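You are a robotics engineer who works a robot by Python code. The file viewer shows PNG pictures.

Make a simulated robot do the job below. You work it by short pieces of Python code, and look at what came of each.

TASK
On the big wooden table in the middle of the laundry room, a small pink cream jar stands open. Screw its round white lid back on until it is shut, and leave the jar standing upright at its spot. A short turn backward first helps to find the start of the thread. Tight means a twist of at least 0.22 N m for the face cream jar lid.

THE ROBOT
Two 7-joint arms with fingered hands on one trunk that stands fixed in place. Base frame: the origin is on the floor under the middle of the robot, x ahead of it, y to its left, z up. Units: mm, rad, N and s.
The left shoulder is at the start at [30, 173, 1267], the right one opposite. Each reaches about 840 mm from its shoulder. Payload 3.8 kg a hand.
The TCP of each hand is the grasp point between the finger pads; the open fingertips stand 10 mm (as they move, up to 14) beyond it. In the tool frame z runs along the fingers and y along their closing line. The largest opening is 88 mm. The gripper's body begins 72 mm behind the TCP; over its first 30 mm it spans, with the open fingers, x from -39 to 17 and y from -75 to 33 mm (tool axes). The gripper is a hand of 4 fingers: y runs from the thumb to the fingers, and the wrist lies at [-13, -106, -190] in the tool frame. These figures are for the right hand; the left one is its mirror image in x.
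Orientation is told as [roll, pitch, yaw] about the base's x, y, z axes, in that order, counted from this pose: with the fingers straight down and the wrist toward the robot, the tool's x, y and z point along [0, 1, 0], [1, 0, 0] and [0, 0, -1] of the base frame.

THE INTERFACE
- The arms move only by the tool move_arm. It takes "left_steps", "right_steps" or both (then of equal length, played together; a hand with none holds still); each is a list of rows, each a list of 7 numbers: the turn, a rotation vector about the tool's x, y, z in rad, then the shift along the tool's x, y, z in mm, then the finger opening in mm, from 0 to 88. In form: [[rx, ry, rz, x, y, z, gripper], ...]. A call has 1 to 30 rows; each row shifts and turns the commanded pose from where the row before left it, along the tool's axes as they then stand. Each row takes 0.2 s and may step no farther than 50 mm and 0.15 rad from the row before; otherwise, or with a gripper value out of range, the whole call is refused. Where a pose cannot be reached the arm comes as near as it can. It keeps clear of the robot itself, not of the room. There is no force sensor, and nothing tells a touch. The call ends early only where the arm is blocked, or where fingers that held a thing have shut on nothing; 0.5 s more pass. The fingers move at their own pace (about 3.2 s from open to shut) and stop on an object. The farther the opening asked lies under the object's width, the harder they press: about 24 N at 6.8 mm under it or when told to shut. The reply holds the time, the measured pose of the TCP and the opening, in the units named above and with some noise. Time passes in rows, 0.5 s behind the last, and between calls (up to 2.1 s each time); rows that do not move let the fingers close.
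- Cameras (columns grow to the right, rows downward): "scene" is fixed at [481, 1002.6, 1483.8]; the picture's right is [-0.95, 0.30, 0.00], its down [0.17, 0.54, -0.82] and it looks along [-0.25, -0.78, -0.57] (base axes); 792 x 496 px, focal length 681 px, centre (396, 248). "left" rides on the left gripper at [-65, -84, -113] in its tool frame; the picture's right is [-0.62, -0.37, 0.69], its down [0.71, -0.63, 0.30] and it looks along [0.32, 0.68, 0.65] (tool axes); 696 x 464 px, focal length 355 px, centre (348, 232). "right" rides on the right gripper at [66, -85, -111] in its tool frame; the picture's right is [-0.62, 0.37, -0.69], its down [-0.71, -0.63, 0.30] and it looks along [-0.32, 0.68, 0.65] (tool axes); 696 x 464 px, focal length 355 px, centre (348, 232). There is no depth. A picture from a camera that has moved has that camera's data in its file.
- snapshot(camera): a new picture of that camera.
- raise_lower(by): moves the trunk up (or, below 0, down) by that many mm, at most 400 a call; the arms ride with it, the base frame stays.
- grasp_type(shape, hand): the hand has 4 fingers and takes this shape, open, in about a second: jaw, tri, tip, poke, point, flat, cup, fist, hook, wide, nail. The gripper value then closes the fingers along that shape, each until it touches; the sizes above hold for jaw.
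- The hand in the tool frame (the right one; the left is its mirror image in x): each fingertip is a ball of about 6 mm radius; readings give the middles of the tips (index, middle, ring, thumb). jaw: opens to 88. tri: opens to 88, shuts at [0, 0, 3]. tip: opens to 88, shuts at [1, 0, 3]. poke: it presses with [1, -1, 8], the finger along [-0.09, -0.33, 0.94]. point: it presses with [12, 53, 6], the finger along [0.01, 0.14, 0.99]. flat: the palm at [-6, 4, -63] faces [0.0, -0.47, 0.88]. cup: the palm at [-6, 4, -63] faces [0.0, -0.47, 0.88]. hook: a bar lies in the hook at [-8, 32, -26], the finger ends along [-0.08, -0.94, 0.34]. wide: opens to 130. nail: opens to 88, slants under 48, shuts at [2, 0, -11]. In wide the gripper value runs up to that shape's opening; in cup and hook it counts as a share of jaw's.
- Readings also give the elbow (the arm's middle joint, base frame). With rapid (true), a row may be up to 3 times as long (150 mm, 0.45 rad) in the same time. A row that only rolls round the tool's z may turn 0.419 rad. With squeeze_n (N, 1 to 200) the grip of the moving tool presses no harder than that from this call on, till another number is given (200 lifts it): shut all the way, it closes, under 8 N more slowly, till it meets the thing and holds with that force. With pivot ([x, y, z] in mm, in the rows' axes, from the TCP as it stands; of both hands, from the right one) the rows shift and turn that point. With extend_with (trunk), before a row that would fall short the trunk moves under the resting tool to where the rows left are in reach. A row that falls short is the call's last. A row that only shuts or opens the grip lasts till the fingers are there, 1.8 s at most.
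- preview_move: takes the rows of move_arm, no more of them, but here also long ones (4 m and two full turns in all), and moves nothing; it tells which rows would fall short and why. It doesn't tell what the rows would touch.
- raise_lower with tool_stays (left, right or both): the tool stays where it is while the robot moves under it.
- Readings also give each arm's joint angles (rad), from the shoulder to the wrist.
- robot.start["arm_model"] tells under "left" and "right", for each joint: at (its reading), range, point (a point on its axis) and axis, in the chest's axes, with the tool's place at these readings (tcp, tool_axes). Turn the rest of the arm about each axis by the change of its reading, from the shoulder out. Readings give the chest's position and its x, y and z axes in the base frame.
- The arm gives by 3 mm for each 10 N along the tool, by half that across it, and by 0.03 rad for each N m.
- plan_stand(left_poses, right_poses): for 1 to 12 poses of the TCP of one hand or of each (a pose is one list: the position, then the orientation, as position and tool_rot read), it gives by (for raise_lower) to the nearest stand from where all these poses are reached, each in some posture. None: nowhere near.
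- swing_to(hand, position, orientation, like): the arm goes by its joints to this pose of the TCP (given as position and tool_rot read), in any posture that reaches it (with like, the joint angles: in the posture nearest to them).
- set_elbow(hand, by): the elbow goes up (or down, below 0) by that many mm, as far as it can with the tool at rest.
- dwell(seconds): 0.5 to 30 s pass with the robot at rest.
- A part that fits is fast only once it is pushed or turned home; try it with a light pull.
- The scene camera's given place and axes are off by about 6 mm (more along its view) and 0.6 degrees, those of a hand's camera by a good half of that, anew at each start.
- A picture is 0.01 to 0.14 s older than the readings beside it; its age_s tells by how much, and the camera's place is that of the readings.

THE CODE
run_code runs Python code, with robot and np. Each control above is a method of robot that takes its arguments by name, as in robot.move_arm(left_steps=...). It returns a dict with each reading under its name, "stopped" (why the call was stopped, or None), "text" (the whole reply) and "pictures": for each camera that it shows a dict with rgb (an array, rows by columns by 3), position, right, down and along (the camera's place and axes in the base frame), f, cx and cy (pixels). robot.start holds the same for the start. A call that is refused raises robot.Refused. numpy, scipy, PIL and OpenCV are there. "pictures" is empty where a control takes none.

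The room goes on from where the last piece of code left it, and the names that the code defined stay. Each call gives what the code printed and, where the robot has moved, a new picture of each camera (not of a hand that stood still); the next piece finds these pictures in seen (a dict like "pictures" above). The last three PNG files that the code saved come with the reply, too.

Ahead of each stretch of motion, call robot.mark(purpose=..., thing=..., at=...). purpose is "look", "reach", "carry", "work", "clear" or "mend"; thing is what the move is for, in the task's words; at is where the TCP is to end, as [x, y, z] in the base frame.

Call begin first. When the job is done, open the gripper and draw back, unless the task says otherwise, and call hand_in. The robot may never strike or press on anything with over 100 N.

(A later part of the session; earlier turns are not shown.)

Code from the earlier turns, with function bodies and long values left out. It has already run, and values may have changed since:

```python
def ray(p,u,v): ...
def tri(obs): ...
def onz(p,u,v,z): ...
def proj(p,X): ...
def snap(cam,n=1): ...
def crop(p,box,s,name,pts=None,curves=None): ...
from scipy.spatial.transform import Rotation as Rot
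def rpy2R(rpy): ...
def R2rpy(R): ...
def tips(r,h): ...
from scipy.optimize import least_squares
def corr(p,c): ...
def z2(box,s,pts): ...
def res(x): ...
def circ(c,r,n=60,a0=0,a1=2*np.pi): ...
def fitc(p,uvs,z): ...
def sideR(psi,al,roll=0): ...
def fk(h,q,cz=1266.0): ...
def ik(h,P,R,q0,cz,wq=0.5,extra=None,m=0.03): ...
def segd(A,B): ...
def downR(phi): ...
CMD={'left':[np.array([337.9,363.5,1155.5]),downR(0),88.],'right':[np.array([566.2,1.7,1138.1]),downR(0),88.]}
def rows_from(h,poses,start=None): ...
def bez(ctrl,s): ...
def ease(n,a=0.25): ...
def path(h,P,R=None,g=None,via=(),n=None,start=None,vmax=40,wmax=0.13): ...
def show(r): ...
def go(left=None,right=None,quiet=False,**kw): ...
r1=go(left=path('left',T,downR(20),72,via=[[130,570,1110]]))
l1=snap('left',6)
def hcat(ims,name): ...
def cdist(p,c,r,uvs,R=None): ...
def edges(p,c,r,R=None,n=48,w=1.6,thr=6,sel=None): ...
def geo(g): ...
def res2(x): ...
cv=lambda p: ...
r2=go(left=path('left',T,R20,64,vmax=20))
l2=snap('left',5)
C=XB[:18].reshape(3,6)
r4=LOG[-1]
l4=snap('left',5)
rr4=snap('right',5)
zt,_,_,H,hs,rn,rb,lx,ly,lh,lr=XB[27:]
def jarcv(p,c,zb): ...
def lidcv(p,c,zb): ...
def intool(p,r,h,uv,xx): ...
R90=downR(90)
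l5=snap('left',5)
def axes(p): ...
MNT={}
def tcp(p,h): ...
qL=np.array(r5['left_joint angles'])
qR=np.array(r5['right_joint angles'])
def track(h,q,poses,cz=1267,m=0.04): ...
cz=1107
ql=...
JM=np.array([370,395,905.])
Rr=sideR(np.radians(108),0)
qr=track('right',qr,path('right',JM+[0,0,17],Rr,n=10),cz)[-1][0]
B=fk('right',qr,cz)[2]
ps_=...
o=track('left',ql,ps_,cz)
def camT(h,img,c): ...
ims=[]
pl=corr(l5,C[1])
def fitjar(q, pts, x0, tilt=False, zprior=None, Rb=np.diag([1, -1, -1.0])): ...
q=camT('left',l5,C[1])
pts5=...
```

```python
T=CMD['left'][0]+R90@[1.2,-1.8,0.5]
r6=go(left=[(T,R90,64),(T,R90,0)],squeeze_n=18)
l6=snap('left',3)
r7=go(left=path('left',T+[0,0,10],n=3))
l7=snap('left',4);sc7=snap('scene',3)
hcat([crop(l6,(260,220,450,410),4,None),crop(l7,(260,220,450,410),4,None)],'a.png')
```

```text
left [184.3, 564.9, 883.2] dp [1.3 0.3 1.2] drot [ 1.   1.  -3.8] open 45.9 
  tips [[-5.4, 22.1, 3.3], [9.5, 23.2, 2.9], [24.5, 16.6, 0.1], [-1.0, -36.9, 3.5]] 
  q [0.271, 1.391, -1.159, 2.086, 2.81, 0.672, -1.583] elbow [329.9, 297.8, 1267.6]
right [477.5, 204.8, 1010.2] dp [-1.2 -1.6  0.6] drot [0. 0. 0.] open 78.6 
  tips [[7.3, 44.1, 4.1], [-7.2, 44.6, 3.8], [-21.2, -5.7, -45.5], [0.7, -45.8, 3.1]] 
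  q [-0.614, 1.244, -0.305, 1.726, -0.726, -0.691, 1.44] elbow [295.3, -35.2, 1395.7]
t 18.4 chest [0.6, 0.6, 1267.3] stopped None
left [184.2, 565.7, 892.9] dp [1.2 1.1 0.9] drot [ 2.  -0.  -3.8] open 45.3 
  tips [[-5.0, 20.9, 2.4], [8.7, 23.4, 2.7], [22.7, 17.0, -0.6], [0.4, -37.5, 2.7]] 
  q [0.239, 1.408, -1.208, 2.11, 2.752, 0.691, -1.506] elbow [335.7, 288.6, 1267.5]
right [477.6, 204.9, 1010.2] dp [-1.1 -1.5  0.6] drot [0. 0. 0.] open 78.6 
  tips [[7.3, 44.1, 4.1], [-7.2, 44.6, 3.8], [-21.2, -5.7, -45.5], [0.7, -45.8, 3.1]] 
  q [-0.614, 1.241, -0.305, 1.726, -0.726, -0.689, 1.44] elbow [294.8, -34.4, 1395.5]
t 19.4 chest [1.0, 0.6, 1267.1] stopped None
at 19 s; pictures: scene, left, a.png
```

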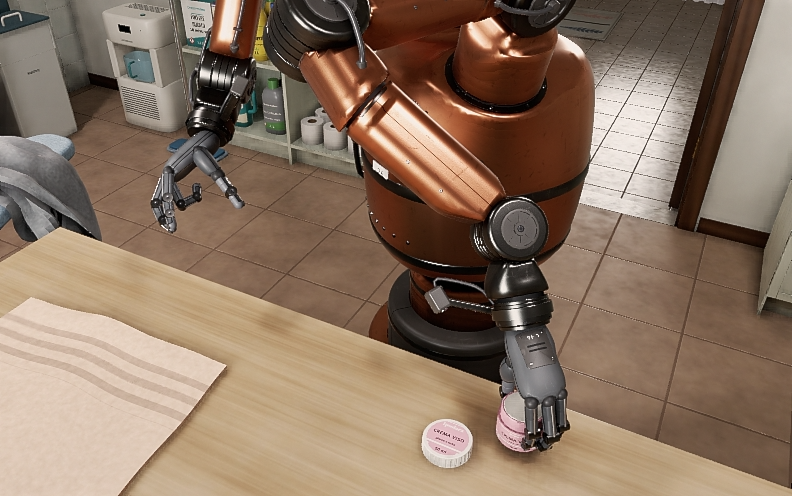

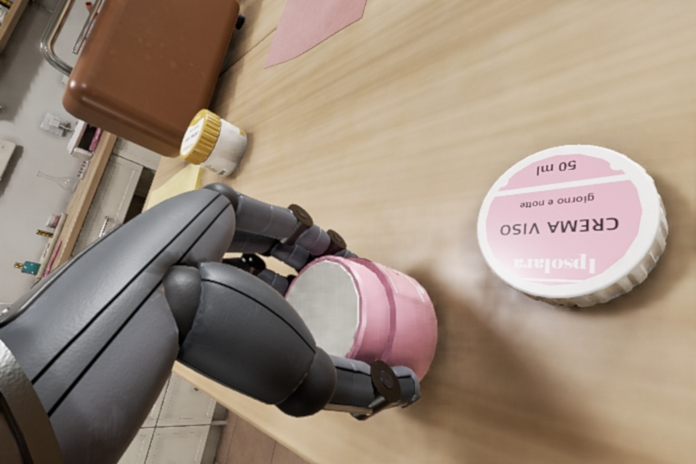

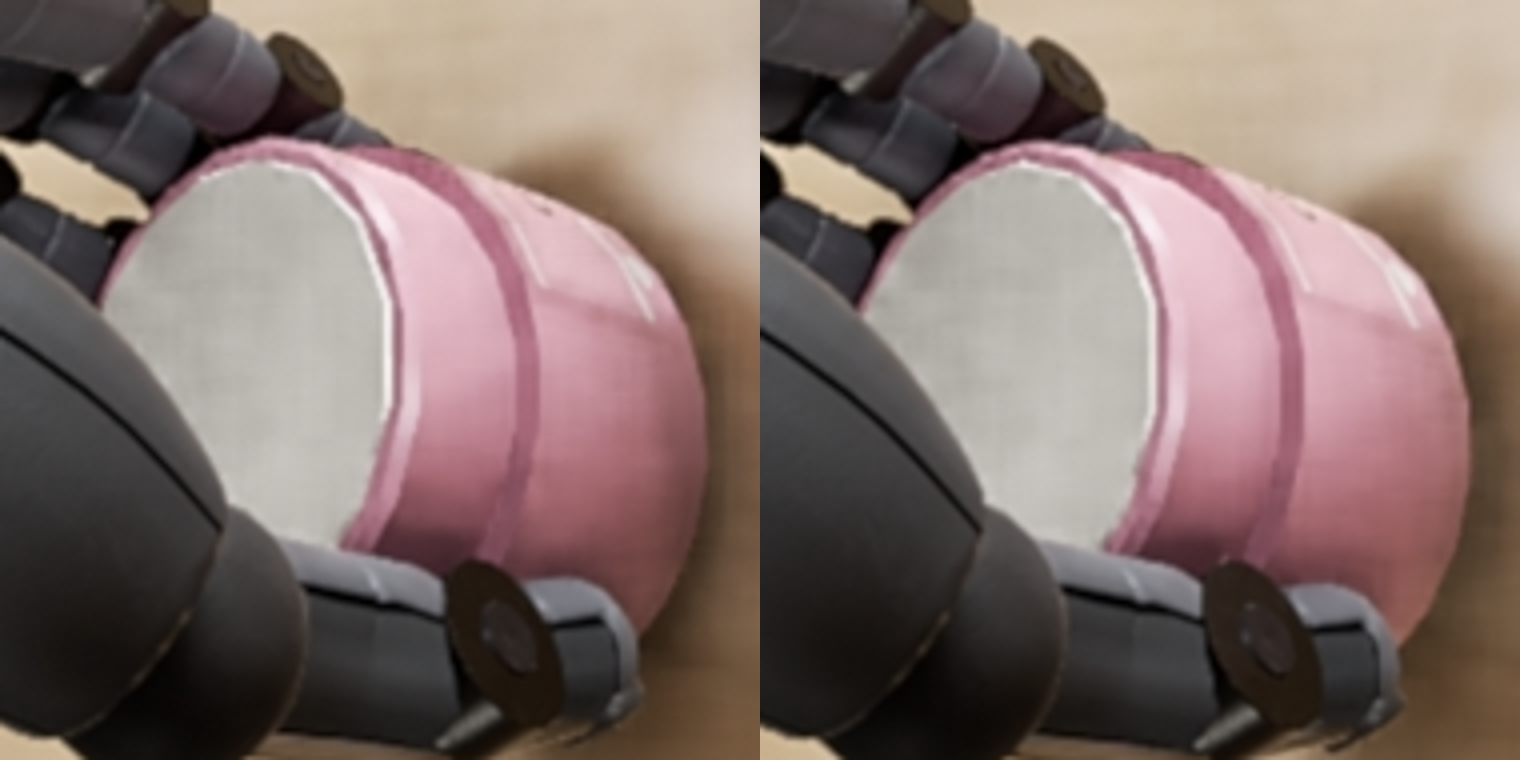

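```python
l8=snap('left',4);sc8=snap('scene',3)
import cv2
def shift(a,b,box):
    A=a['rgb'][box[1]:box[3],box[0]:box[2]].mean(2).astype(np.float32);B=b['rgb'][box[1]:box[3],box[0]:box[2]].mean(2).astype(np.float32)
    return cv2.findTransformECC(A,B,np.eye(2,3,dtype=np.float32),cv2.MOTION_TRANSLATION)[1][:,2]
print(shift(l6,l7,(330,270,410,350)),shift(l7,l8,(330,270,410,350)))
q=camT('left',l8,C[1])
pts={'jt':z2((260-190,220),4,[(1035,141),(960,168),(895,240),(862,305),(1120,175),(1175,270),(1188,380),(1165,490),(1140,540)]),
     'js':z2((260-190,220),4,[(1160,150),(1245,195),(1298,320),(1300,440),(1270,545)]),'jb':z2((260-190,220),4,[(1440,305),(1470,420),(1450,560),(1405,635)])}
xj,e=fitjar(q,pts,[5,-7,23],tilt=True);print(xj,e,fitjar(q,pts,[5,-7,23]))
def jarcv3(p,c,R): return [proj(p,circ([0,0,hh],rr)@R.T+c) for hh,rr in ((H,rn),(hs,rb),(1.5,rb-.5))]
Rj=np.diag([1,-1,-1.])@Rot.from_rotvec([xj[3],xj[4],0]).as_matrix()
ps=corr(sc8,C[0]);Rl=rpy2R(r7['left_tool_rot'])
hcat([crop(q,(260,220,450,410),4,None,curves=jarcv3(q,xj[:3],Rj),pts=proj(q,np.array(r7['left_fingertips']))),crop(ps,(475,360,585,475),7,None,curves=jarcv3(ps,Rl@xj[:3]+r7['left_position'],Rl@Rj))],'a.png')
```

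```text
[1.233 1.504] [-0.    -0.007]
[ 4.167 -6.671 21.363 -0.011 -0.006] 0.5020947483759233 (array([ 3.998, -6.898, 21.575, -0.001, -0.001]), np.float64(0.6418064454194105))
at 19 s; pictures: a.png
```

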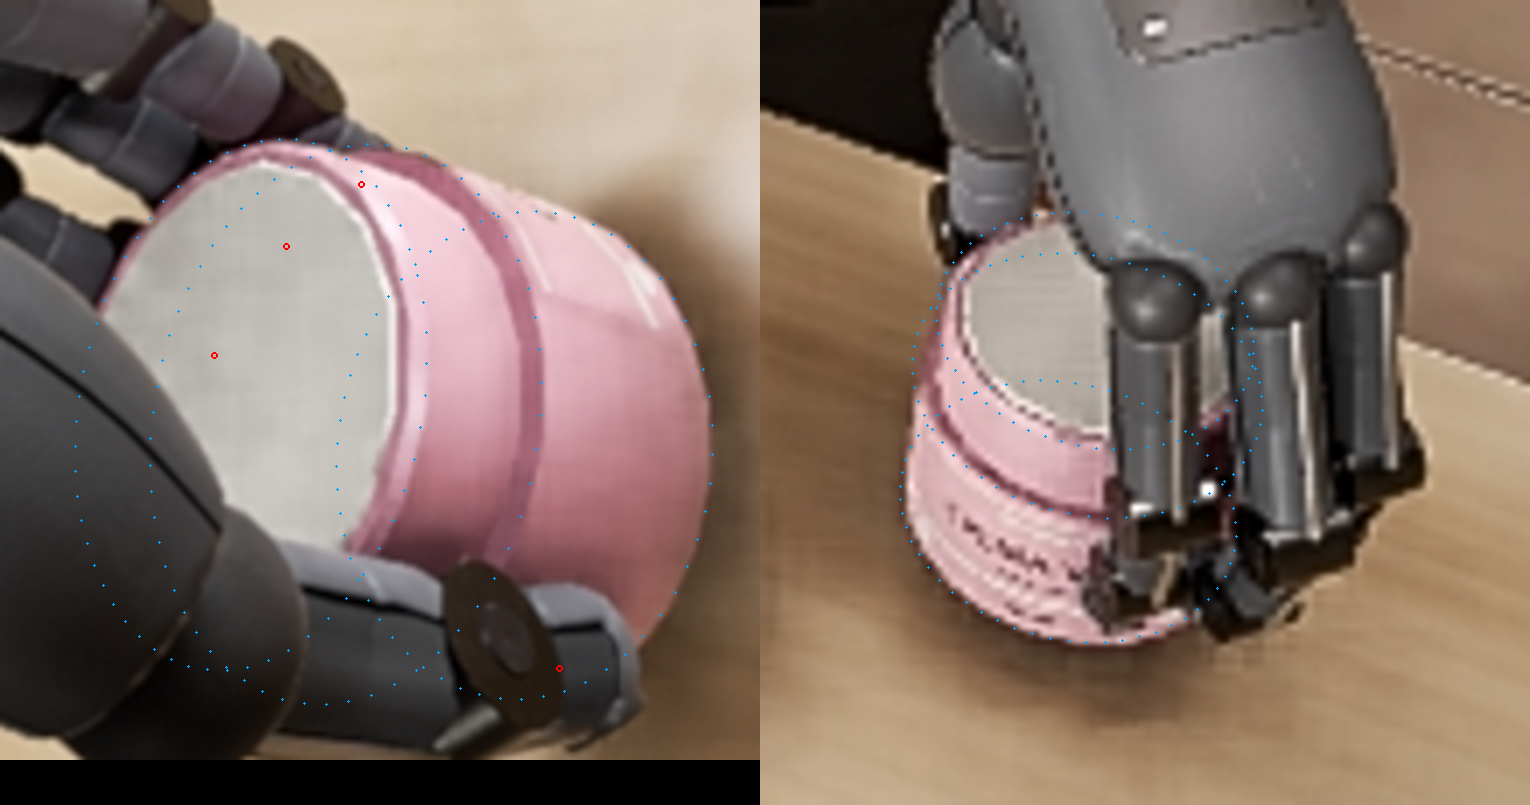

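```python
TL=JM-R90@[4.2,-6.8,21.4]
robot.mark(purpose='carry',thing='pink cream jar',at=TL.tolist())
r9=robot.raise_lower(by=-160,tool_stays='both');show(r9)
l9=snap('left',4);print(shift(l8,l9,(330,270,410,350)))
```

```text
left [184.2, 565.0, 893.0] dp [1.2 0.4 1. ] drot [ 1.  -2.  -1.8] open 44.9 
  tips [[-5.2, 20.9, 4.1], [8.7, 23.4, 2.7], [22.7, 17.0, -0.6], [0.4, -37.5, 2.7]] 
  q [-0.021, 0.922, -1.487, 2.299, 2.318, 0.501, -1.508] elbow [289.6, 266.7, 1279.3]
right [477.9, 205.2, 1010.2] dp [-0.8 -1.2  0.6] drot [-2.  -0.4  0.1] open 78.6 
  tips [[7.3, 44.1, 4.1], [-7.2, 44.6, 3.8], [-21.2, -5.7, -45.5], [0.7, -45.8, 3.1]] 
  q [-0.634, 0.838, -0.195, 1.822, -1.03, -0.394, 1.721] elbow [244.3, -97.1, 1339.2]
t 22.4 chest [-1.0, -0.3, 1109.0] stopped None
[-0.078  0.658]
at 22 s; pictures: scene
```

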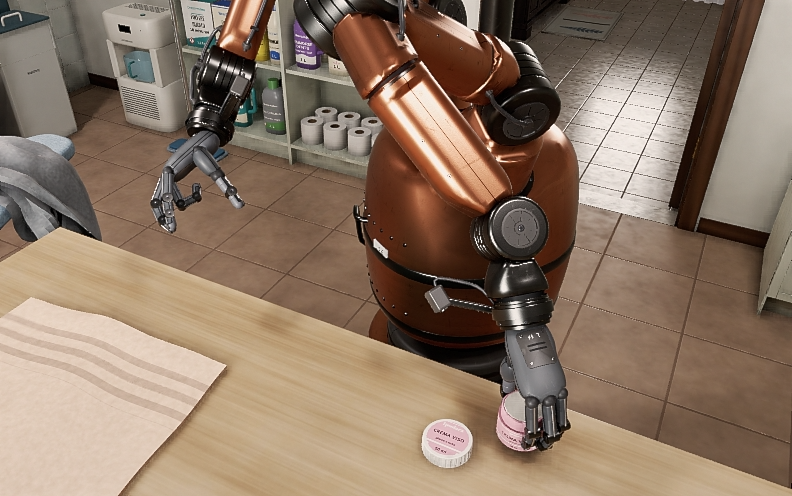

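```python
p0=CMD['left'][0]
TL=JM-R90@[4.2,-6.8,21.4]-[1,0.5,1]
L=path('left',TL,via=[p0+[0,-10,35],p0+[30,-90,34]],n=18)
TR=JM+[0,0,16]
Rp=path('right',TR-Rr[:,2]*50,Rr,79,n=14)
r10=go(left=L,right=Rp)
l10=snap('left',4);sc10=snap('scene',4);rr10=snap('right',4);print(shift(l9,l10,(330,270,410,350)))
Rl=rpy2R(r10['left_tool_rot']);jb_=Rl@xj[:3]+r10['left_position'];print(jb_)
ps=corr(sc10,C[0]);pr=corr(rr10,C[2])
hcat([crop(ps,(240,220,420,390),5,None,curves=jarcv3(ps,jb_,Rl@Rj)),crop(pr,(150,170,400,440),3,None,curves=jarcv3(pr,jb_,Rl@Rj))],'a.png')
```

```text
left [375.5, 402.2, 925.3] dp [ 2.3  0.9 -0.1] drot [ 1.  -2.  -1.8] open 42.8 
  tips [[-5.2, 20.9, 4.1], [8.7, 23.4, 2.7], [22.7, 17.0, -0.6], [0.4, -36.8, 1.8]] 
  q [-0.611, 0.81, -1.206, 2.168, 2.44, -0.295, -1.227] elbow [245.7, 143.5, 1345.2]
right [385.1, 346.5, 921.6] dp [-0.351 -0.947  0.6  ] drot [-2.9  3.2 -0.2] open 79.8 
  tips [[7.1, 45.3, 4.5], [-6.4, 45.7, 3.1], [-21.2, -5.7, -45.5], [0.7, -45.8, 3.1]] 
  q [-0.606, 1.45, 0.01, 1.614, -0.625, -1.169, 1.491] elbow [296.9, 0.2, 1177.4]
t 26.3 chest [-1.0, 0.4, 1107.1] stopped None
[-0.748 -1.079]
[371.364 395.558 903.922]
at 26 s; pictures: scene, right, left, a.png
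```

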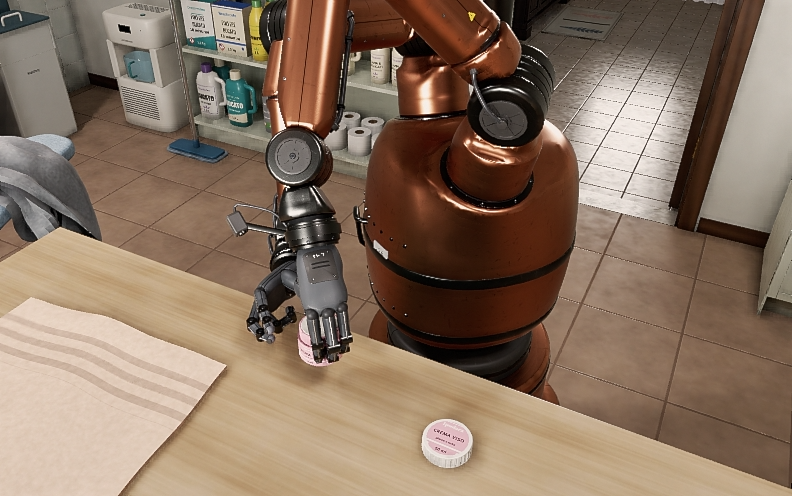

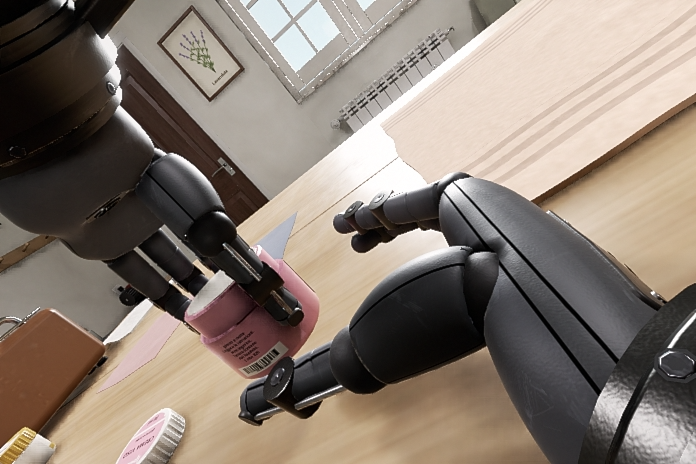

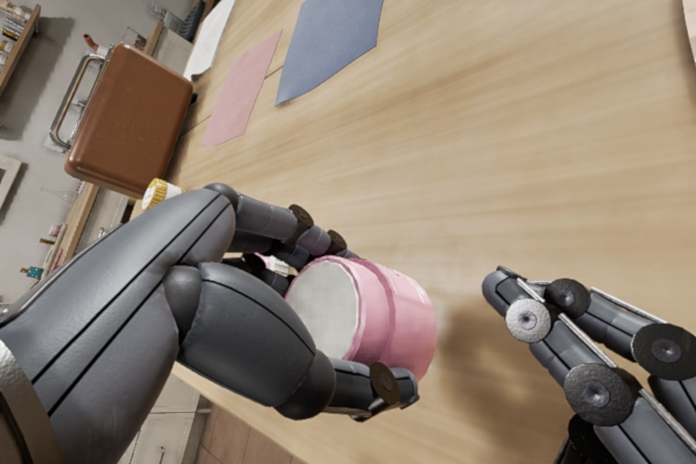

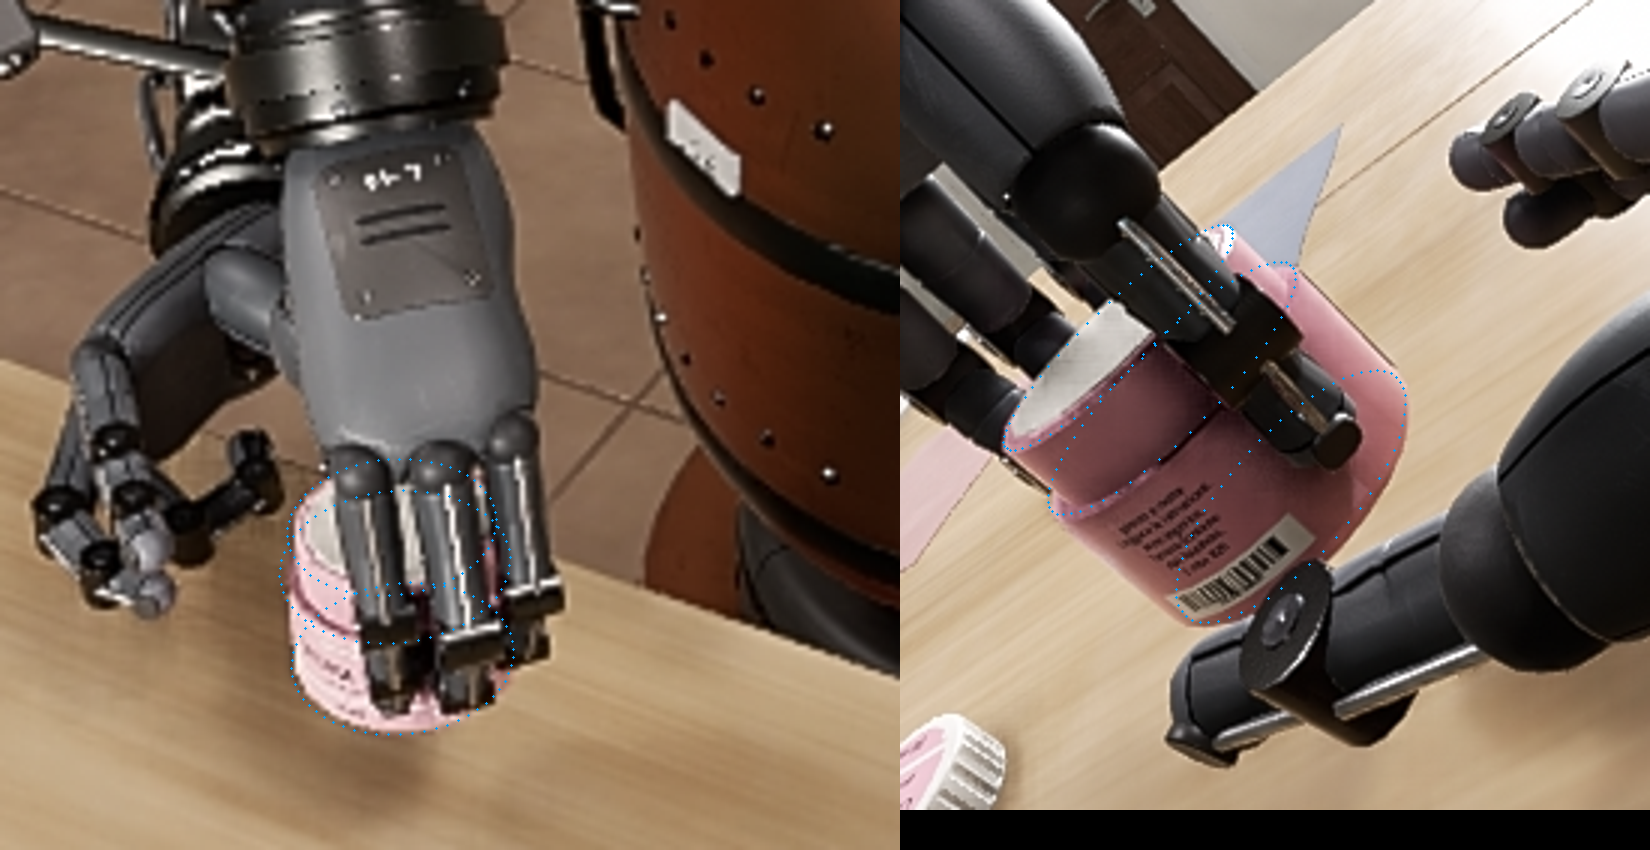

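```python
TR=jb_+[0,0,14.5]+Rr[:,1]*2.0-np.array([-0.4,-0.9,0.6])
robot.mark(purpose='reach',thing='pink cream jar',at=TR.tolist())
r11=go(right=path('right',TR,Rr,74,n=5))
l11=snap('left',4);sc11=snap('scene',3);rr11=snap('right',4)
Rl=rpy2R(r11['left_tool_rot']);Rq=rpy2R(r11['right_tool_rot']);jb_=Rl@xj[:3]+r11['left_position']
jr=Rq.T@(jb_-r11['right_position']);print(jr)
q=camT('right',rr11,C[2])
crop(q,(190,170,450,440),4,'a.png',curves=jarcv3(q,jr,Rq.T@Rl@Rj),pts=proj(q,np.array(r11['right_fingertips'])))
```

```text
left [375.2, 402.5, 925.3] dp [ 2.   1.2 -0.1] drot [-0.  -3.  -3.8] open 42.8 
  tips [[-5.2, 20.9, 4.1], [8.7, 23.4, 2.7], [22.7, 17.0, -0.6], [0.4, -36.8, 1.8]] 
  q [-0.609, 0.81, -1.208, 2.169, 2.438, -0.291, -1.227] elbow [247.5, 141.8, 1342.9]
right [372.5, 397.0, 919.2] dp [-1.166 -0.076  1.378] drot [-2.9  3.2 -0.2] open 74.7 
  tips [[6.5, 42.8, 4.1], [-7.3, 42.8, 2.3], [-21.1, -5.8, -47.1], [0.7, -44.6, 2.6]] 
  q [-0.686, 1.525, 0.051, 1.475, -0.548, -1.091, 1.487] elbow [279.2, 26.9, 1159.3]
t 27.6 chest [-0.9, 0.4, 1107.3] stopped None
[-15.284  -1.654  -0.63 ]
at 28 s; pictures: scene, right, a.png
```

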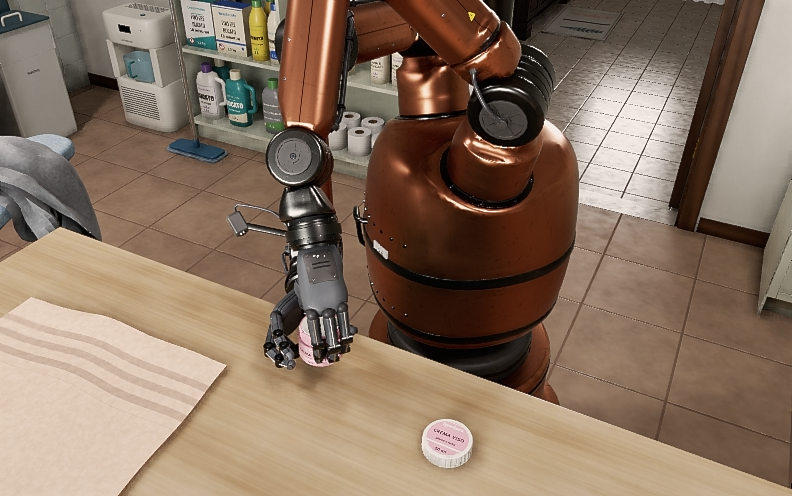

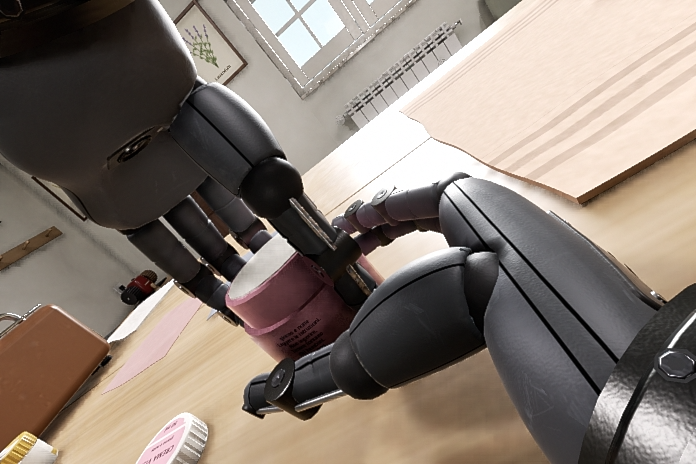

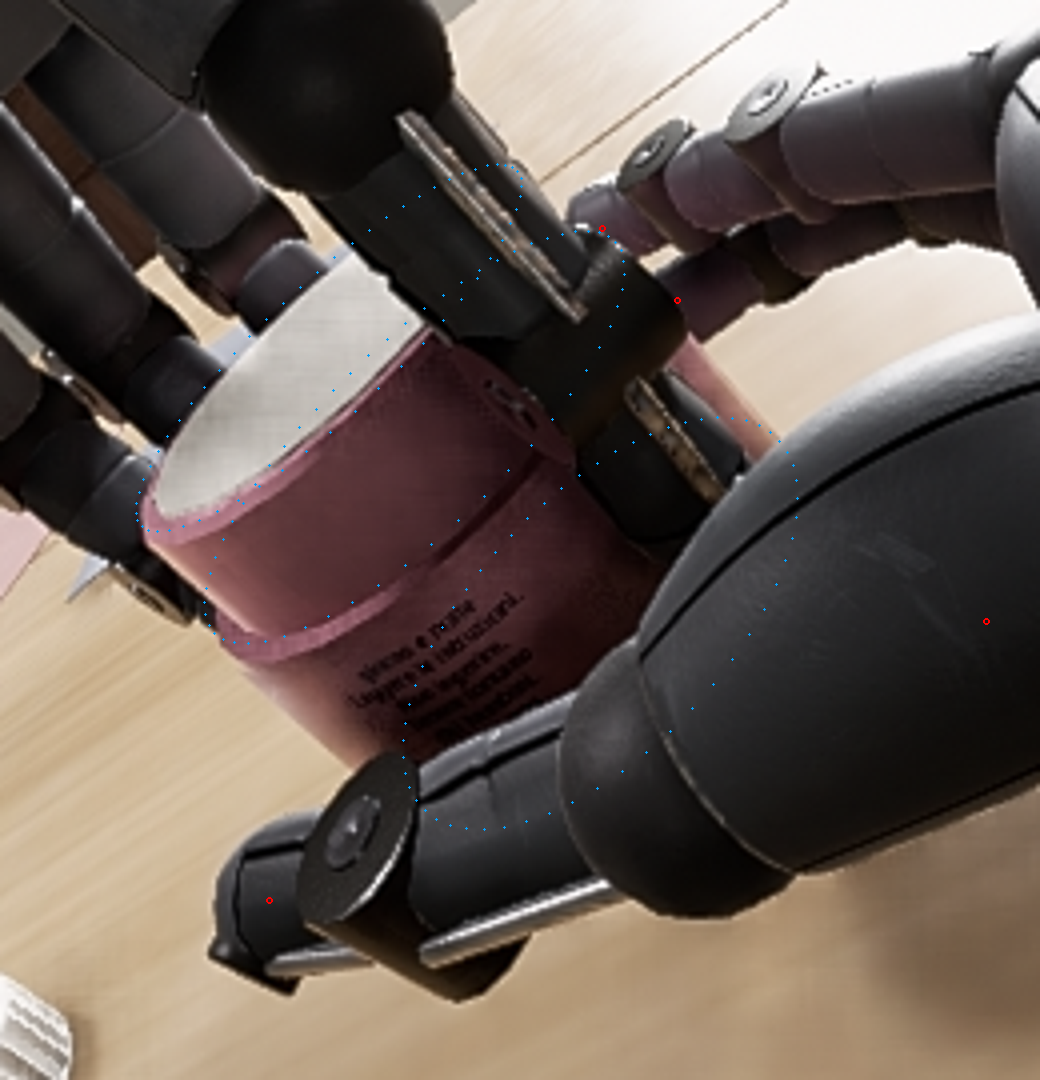

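```python
TR=CMD['right'][0]+[0,0,-1.5]
r12=go(right=[(TR,Rr,66),(TR,Rr,0)],squeeze_n=24)
l12=snap('left',4);sc12=snap('scene',3);rr12=snap('right',4)
print(shift(l11,l12,(330,270,380,340)))
q=camT('right',rr12,C[2])
hcat([crop(q,(190,170,450,440),3,None,curves=jarcv3(q,jr,Rq.T@Rl@Rj),pts=proj(q,np.array(r12['right_fingertips']))),crop(l12,(260,194,540,464),3,None)],'a.png')
```

```text
left [375.1, 402.2, 925.2] dp [ 1.9  0.9 -0.2] drot [-1.  -3.  -3.8] open 43.5 
  tips [[-5.0, 20.9, 2.1], [8.8, 22.5, 3.0], [22.7, 17.0, -0.6], [0.1, -37.8, 1.3]] 
  q [-0.611, 0.81, -1.208, 2.169, 2.438, -0.291, -1.227] elbow [247.5, 141.8, 1342.9]
right [373.3, 396.7, 918.4] dp [-0.366 -0.376  2.078] drot [-2.9  3.2 -0.2] open 48.3 
  tips [[7.6, 25.5, 2.8], [-7.8, 25.6, 3.4], [-20.9, -6.0, -51.2], [0.7, -33.8, 3.3]] 
  q [-0.686, 1.531, 0.051, 1.468, -0.548, -1.089, 1.487] elbow [278.4, 27.6, 1158.7]
t 30.1 chest [-0.9, 0.4, 1107.3] stopped None
[1.513 1.254]
at 30 s; pictures: scene, right, a.png
```

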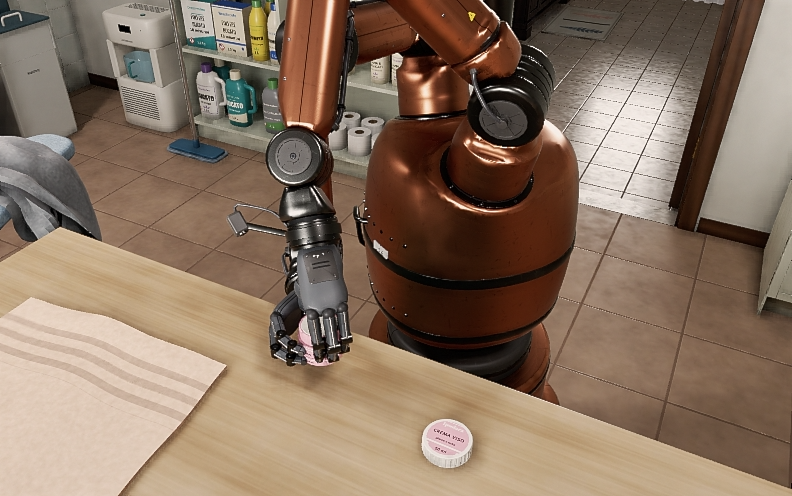

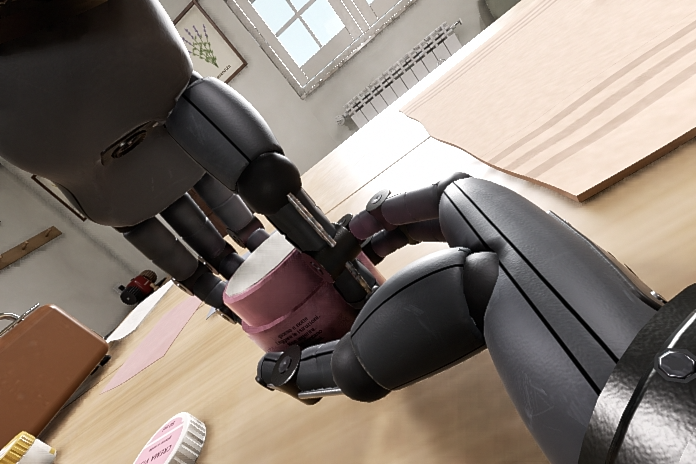

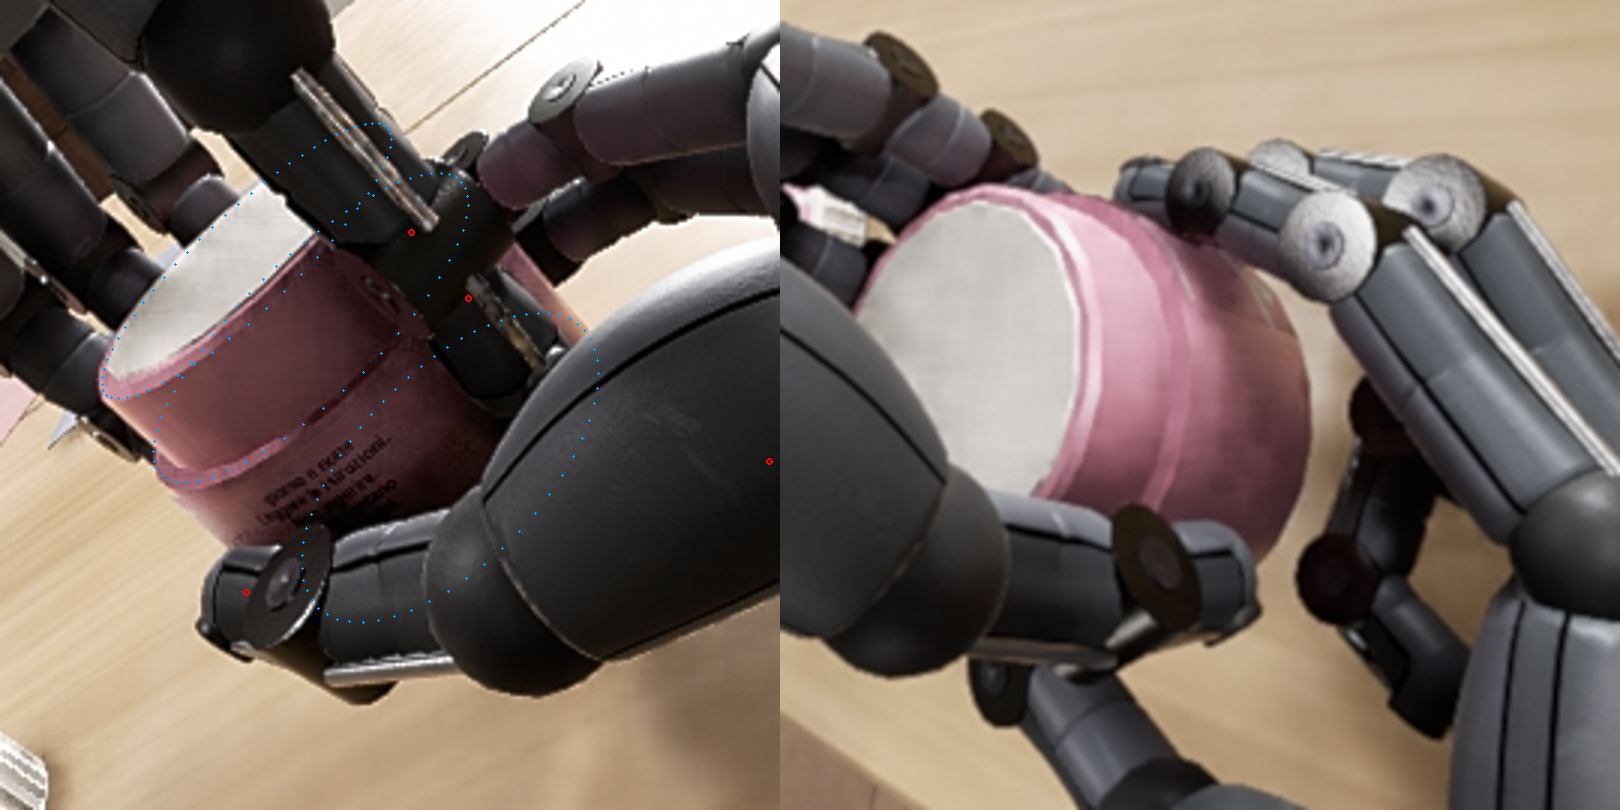

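```python
LID=np.array([261.7,544.3]);R115=downR(115)
TLid=np.r_[LID,871.3]-R115@[4.5,-3,0]
robot.mark(purpose='clear',thing='pink cream jar',at=(CMD['left'][0]+[0,0,45]).tolist())
r13=go(left=[(CMD['left'][0],R90,72)])
rr13=snap('right',4);sh=shift(rr12,rr13,(235,290,300,335));print(sh)
if np.linalg.norm(sh)<6 and r13['right_opening']>45:
    robot.mark(purpose='reach',thing='round white lid',at=TLid.tolist())
    p0=CMD['left'][0]
    L=path('left',TLid+[0,0,30],R115,72,via=[p0+[0,0,70],p0+[0,0,70],p0+[0,0,70],TLid+[0,0,110]],n=14)
    print(np.array([l[0]-p0 for l in L]).round())
    r14=go(left=L)
    l14=snap('left',4);sc14=snap('scene',5);rr14=snap('right',5);print(shift(rr13,rr14,(235,290,300,335)))
    pl=corr(l14,C[1]);crop(pl,(320,230,540,420),5,'a.png',curves=lidcv(pl,(lx,ly),zt))
```

```text
left [375.2, 402.6, 925.6] dp [2.  1.3 0.2] drot [-1.  -3.  -3.8] open 73.2 
  tips [[-4.7, 42.7, 2.7], [9.3, 41.7, 3.4], [22.9, 42.4, -0.3], [-0.4, -44.4, 2.9]] 
  q [-0.611, 0.808, -1.208, 2.169, 2.438, -0.293, -1.229] elbow [248.6, 145.2, 1345.9]
right [372.2, 396.7, 916.7] dp [-1.466 -0.376  0.378] drot [-4.5  1.7 -0.2] open 47.9 
  tips [[7.6, 25.5, 2.8], [-7.8, 25.6, 3.4], [-20.8, -4.2, -54.8], [-0.7, -34.5, 2.5]] 
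  q [-0.684, 1.531, 0.049, 1.47, -0.55, -1.089, 1.487] elbow [279.4, 28.9, 1155.9]
t 31.3 chest [-0.9, 0.4, 1107.3] stopped None
[1.104 2.334]
[[  -0.    0.    5.]
 [  -0.    0.   17.]
 [  -0.    0.   33.]
 [  -1.    1.   49.]
 [  -4.    5.   58.]
 [ -10.   13.   63.]
 [ -20.   28.   63.]
 [ -36.   48.   59.]
 [ -55.   75.   50.]
 [ -76.  104.   36.]
 [ -96.  131.   16.]
 [-106.  144.   -4.]
 [-108.  147.  -19.]
 [-109.  148.  -24.]]
left [264.7, 549.4, 902.3] dp [0.189 0.479 1.   ] drot [-3.1 -0.4 -3.1] open 72.6 
  tips [[-4.7, 42.7, 2.7], [9.3, 41.7, 3.4], [22.9, 42.4, -0.3], [-0.4, -43.2, 3.5]] 
  q [-0.094, 0.707, -1.141, 2.047, 2.41, -0.314, -1.192] elbow [251.7, 264.9, 1323.3]
right [372.2, 396.8, 916.8] dp [-1.466 -0.276  0.478] drot [-4.5  1.7 -0.2] open 48.2 
  tips [[7.6, 25.5, 2.8], [-7.8, 25.6, 3.4], [-20.8, -4.2, -54.8], [-0.7, -34.5, 2.5]] 
  q [-0.684, 1.531, 0.049, 1.468, -0.55, -1.089, 1.487] elbow [279.4, 28.9, 1155.9]
t 34.5 chest [-1.0, 0.5, 1107.4] stopped None
[-35.125  -1.213]
at 34 s; pictures: scene, left, a.png
```

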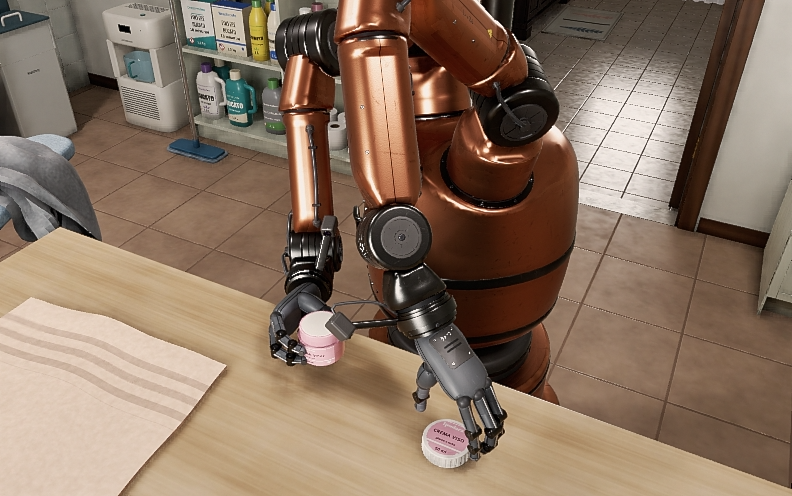

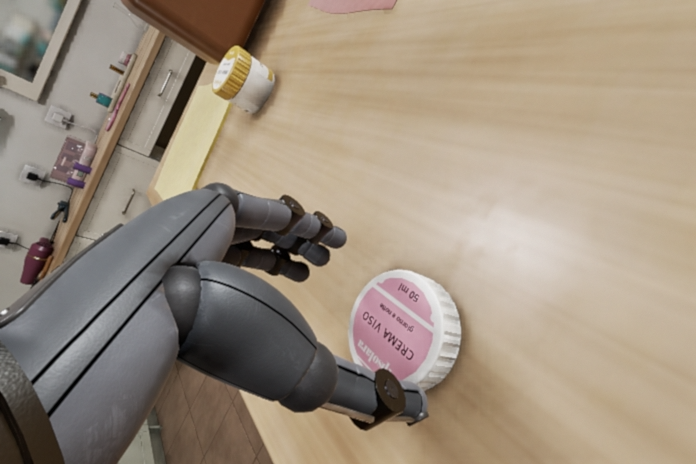

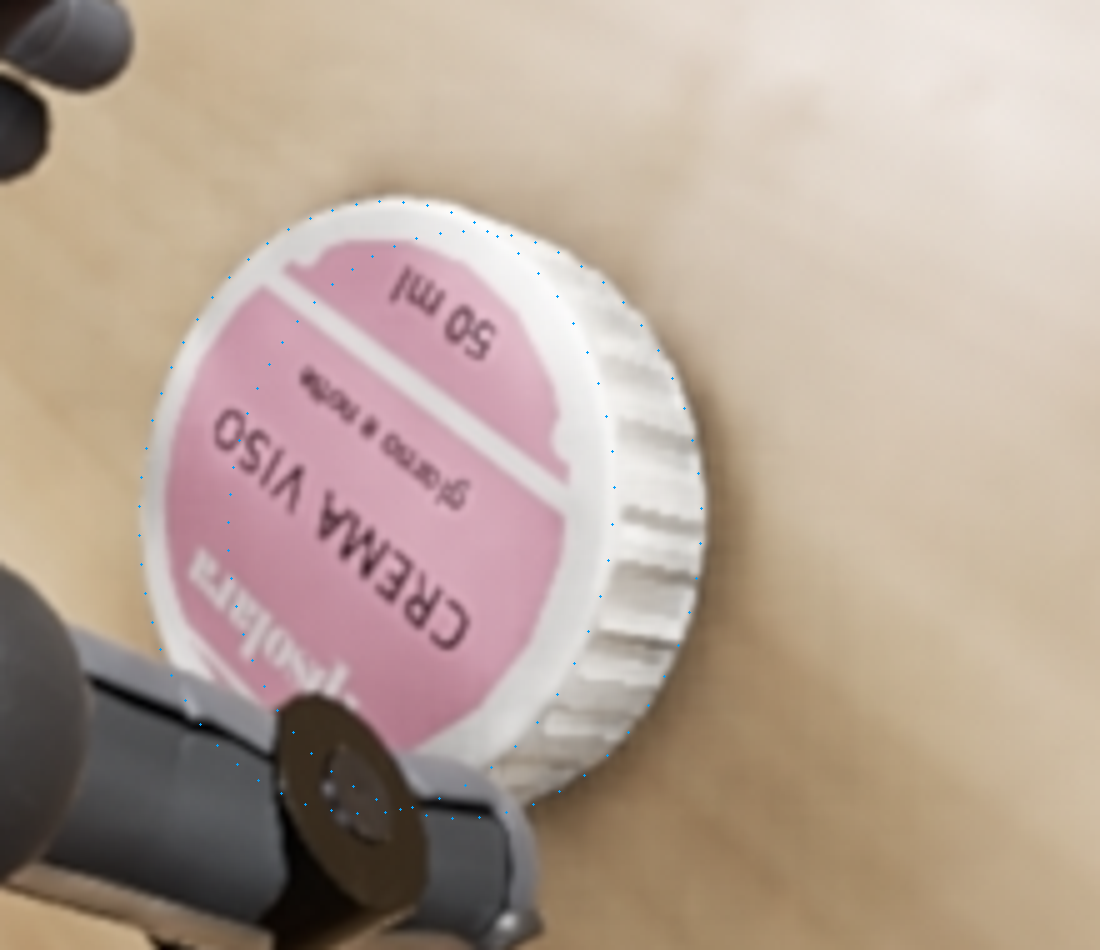

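```python
Rq=rpy2R(r14['right_tool_rot']);Pq=np.array(r14['right_position'])
RbR=np.array([[0,0,1],[0,-1,0],[1,0,0.]]).T   # jar axes in right tool frame
q=camT('right',rr14,C[2]);ps=corr(sc14,C[0])
jr=np.array([-15.8,-4.3,-0.5])
crop(q,(200,200,400,400),6,'a.png',curves=jarcv3(q,jr,RbR),pts=proj(q,np.array(r14['right_fingertips'])))
crop(ps,(260,280,370,380),10,'b.png',curves=jarcv3(ps,Pq+Rq@jr,Rq@RbR),pts=proj(ps,tips(r14,'right')))
hcat([crop(rr13,(200,200,400,400),4,None),crop(rr14,(200,200,400,400),4,None)],'c.png')
```

```text
at 34 s; pictures: a.png, b.png, c.png
```

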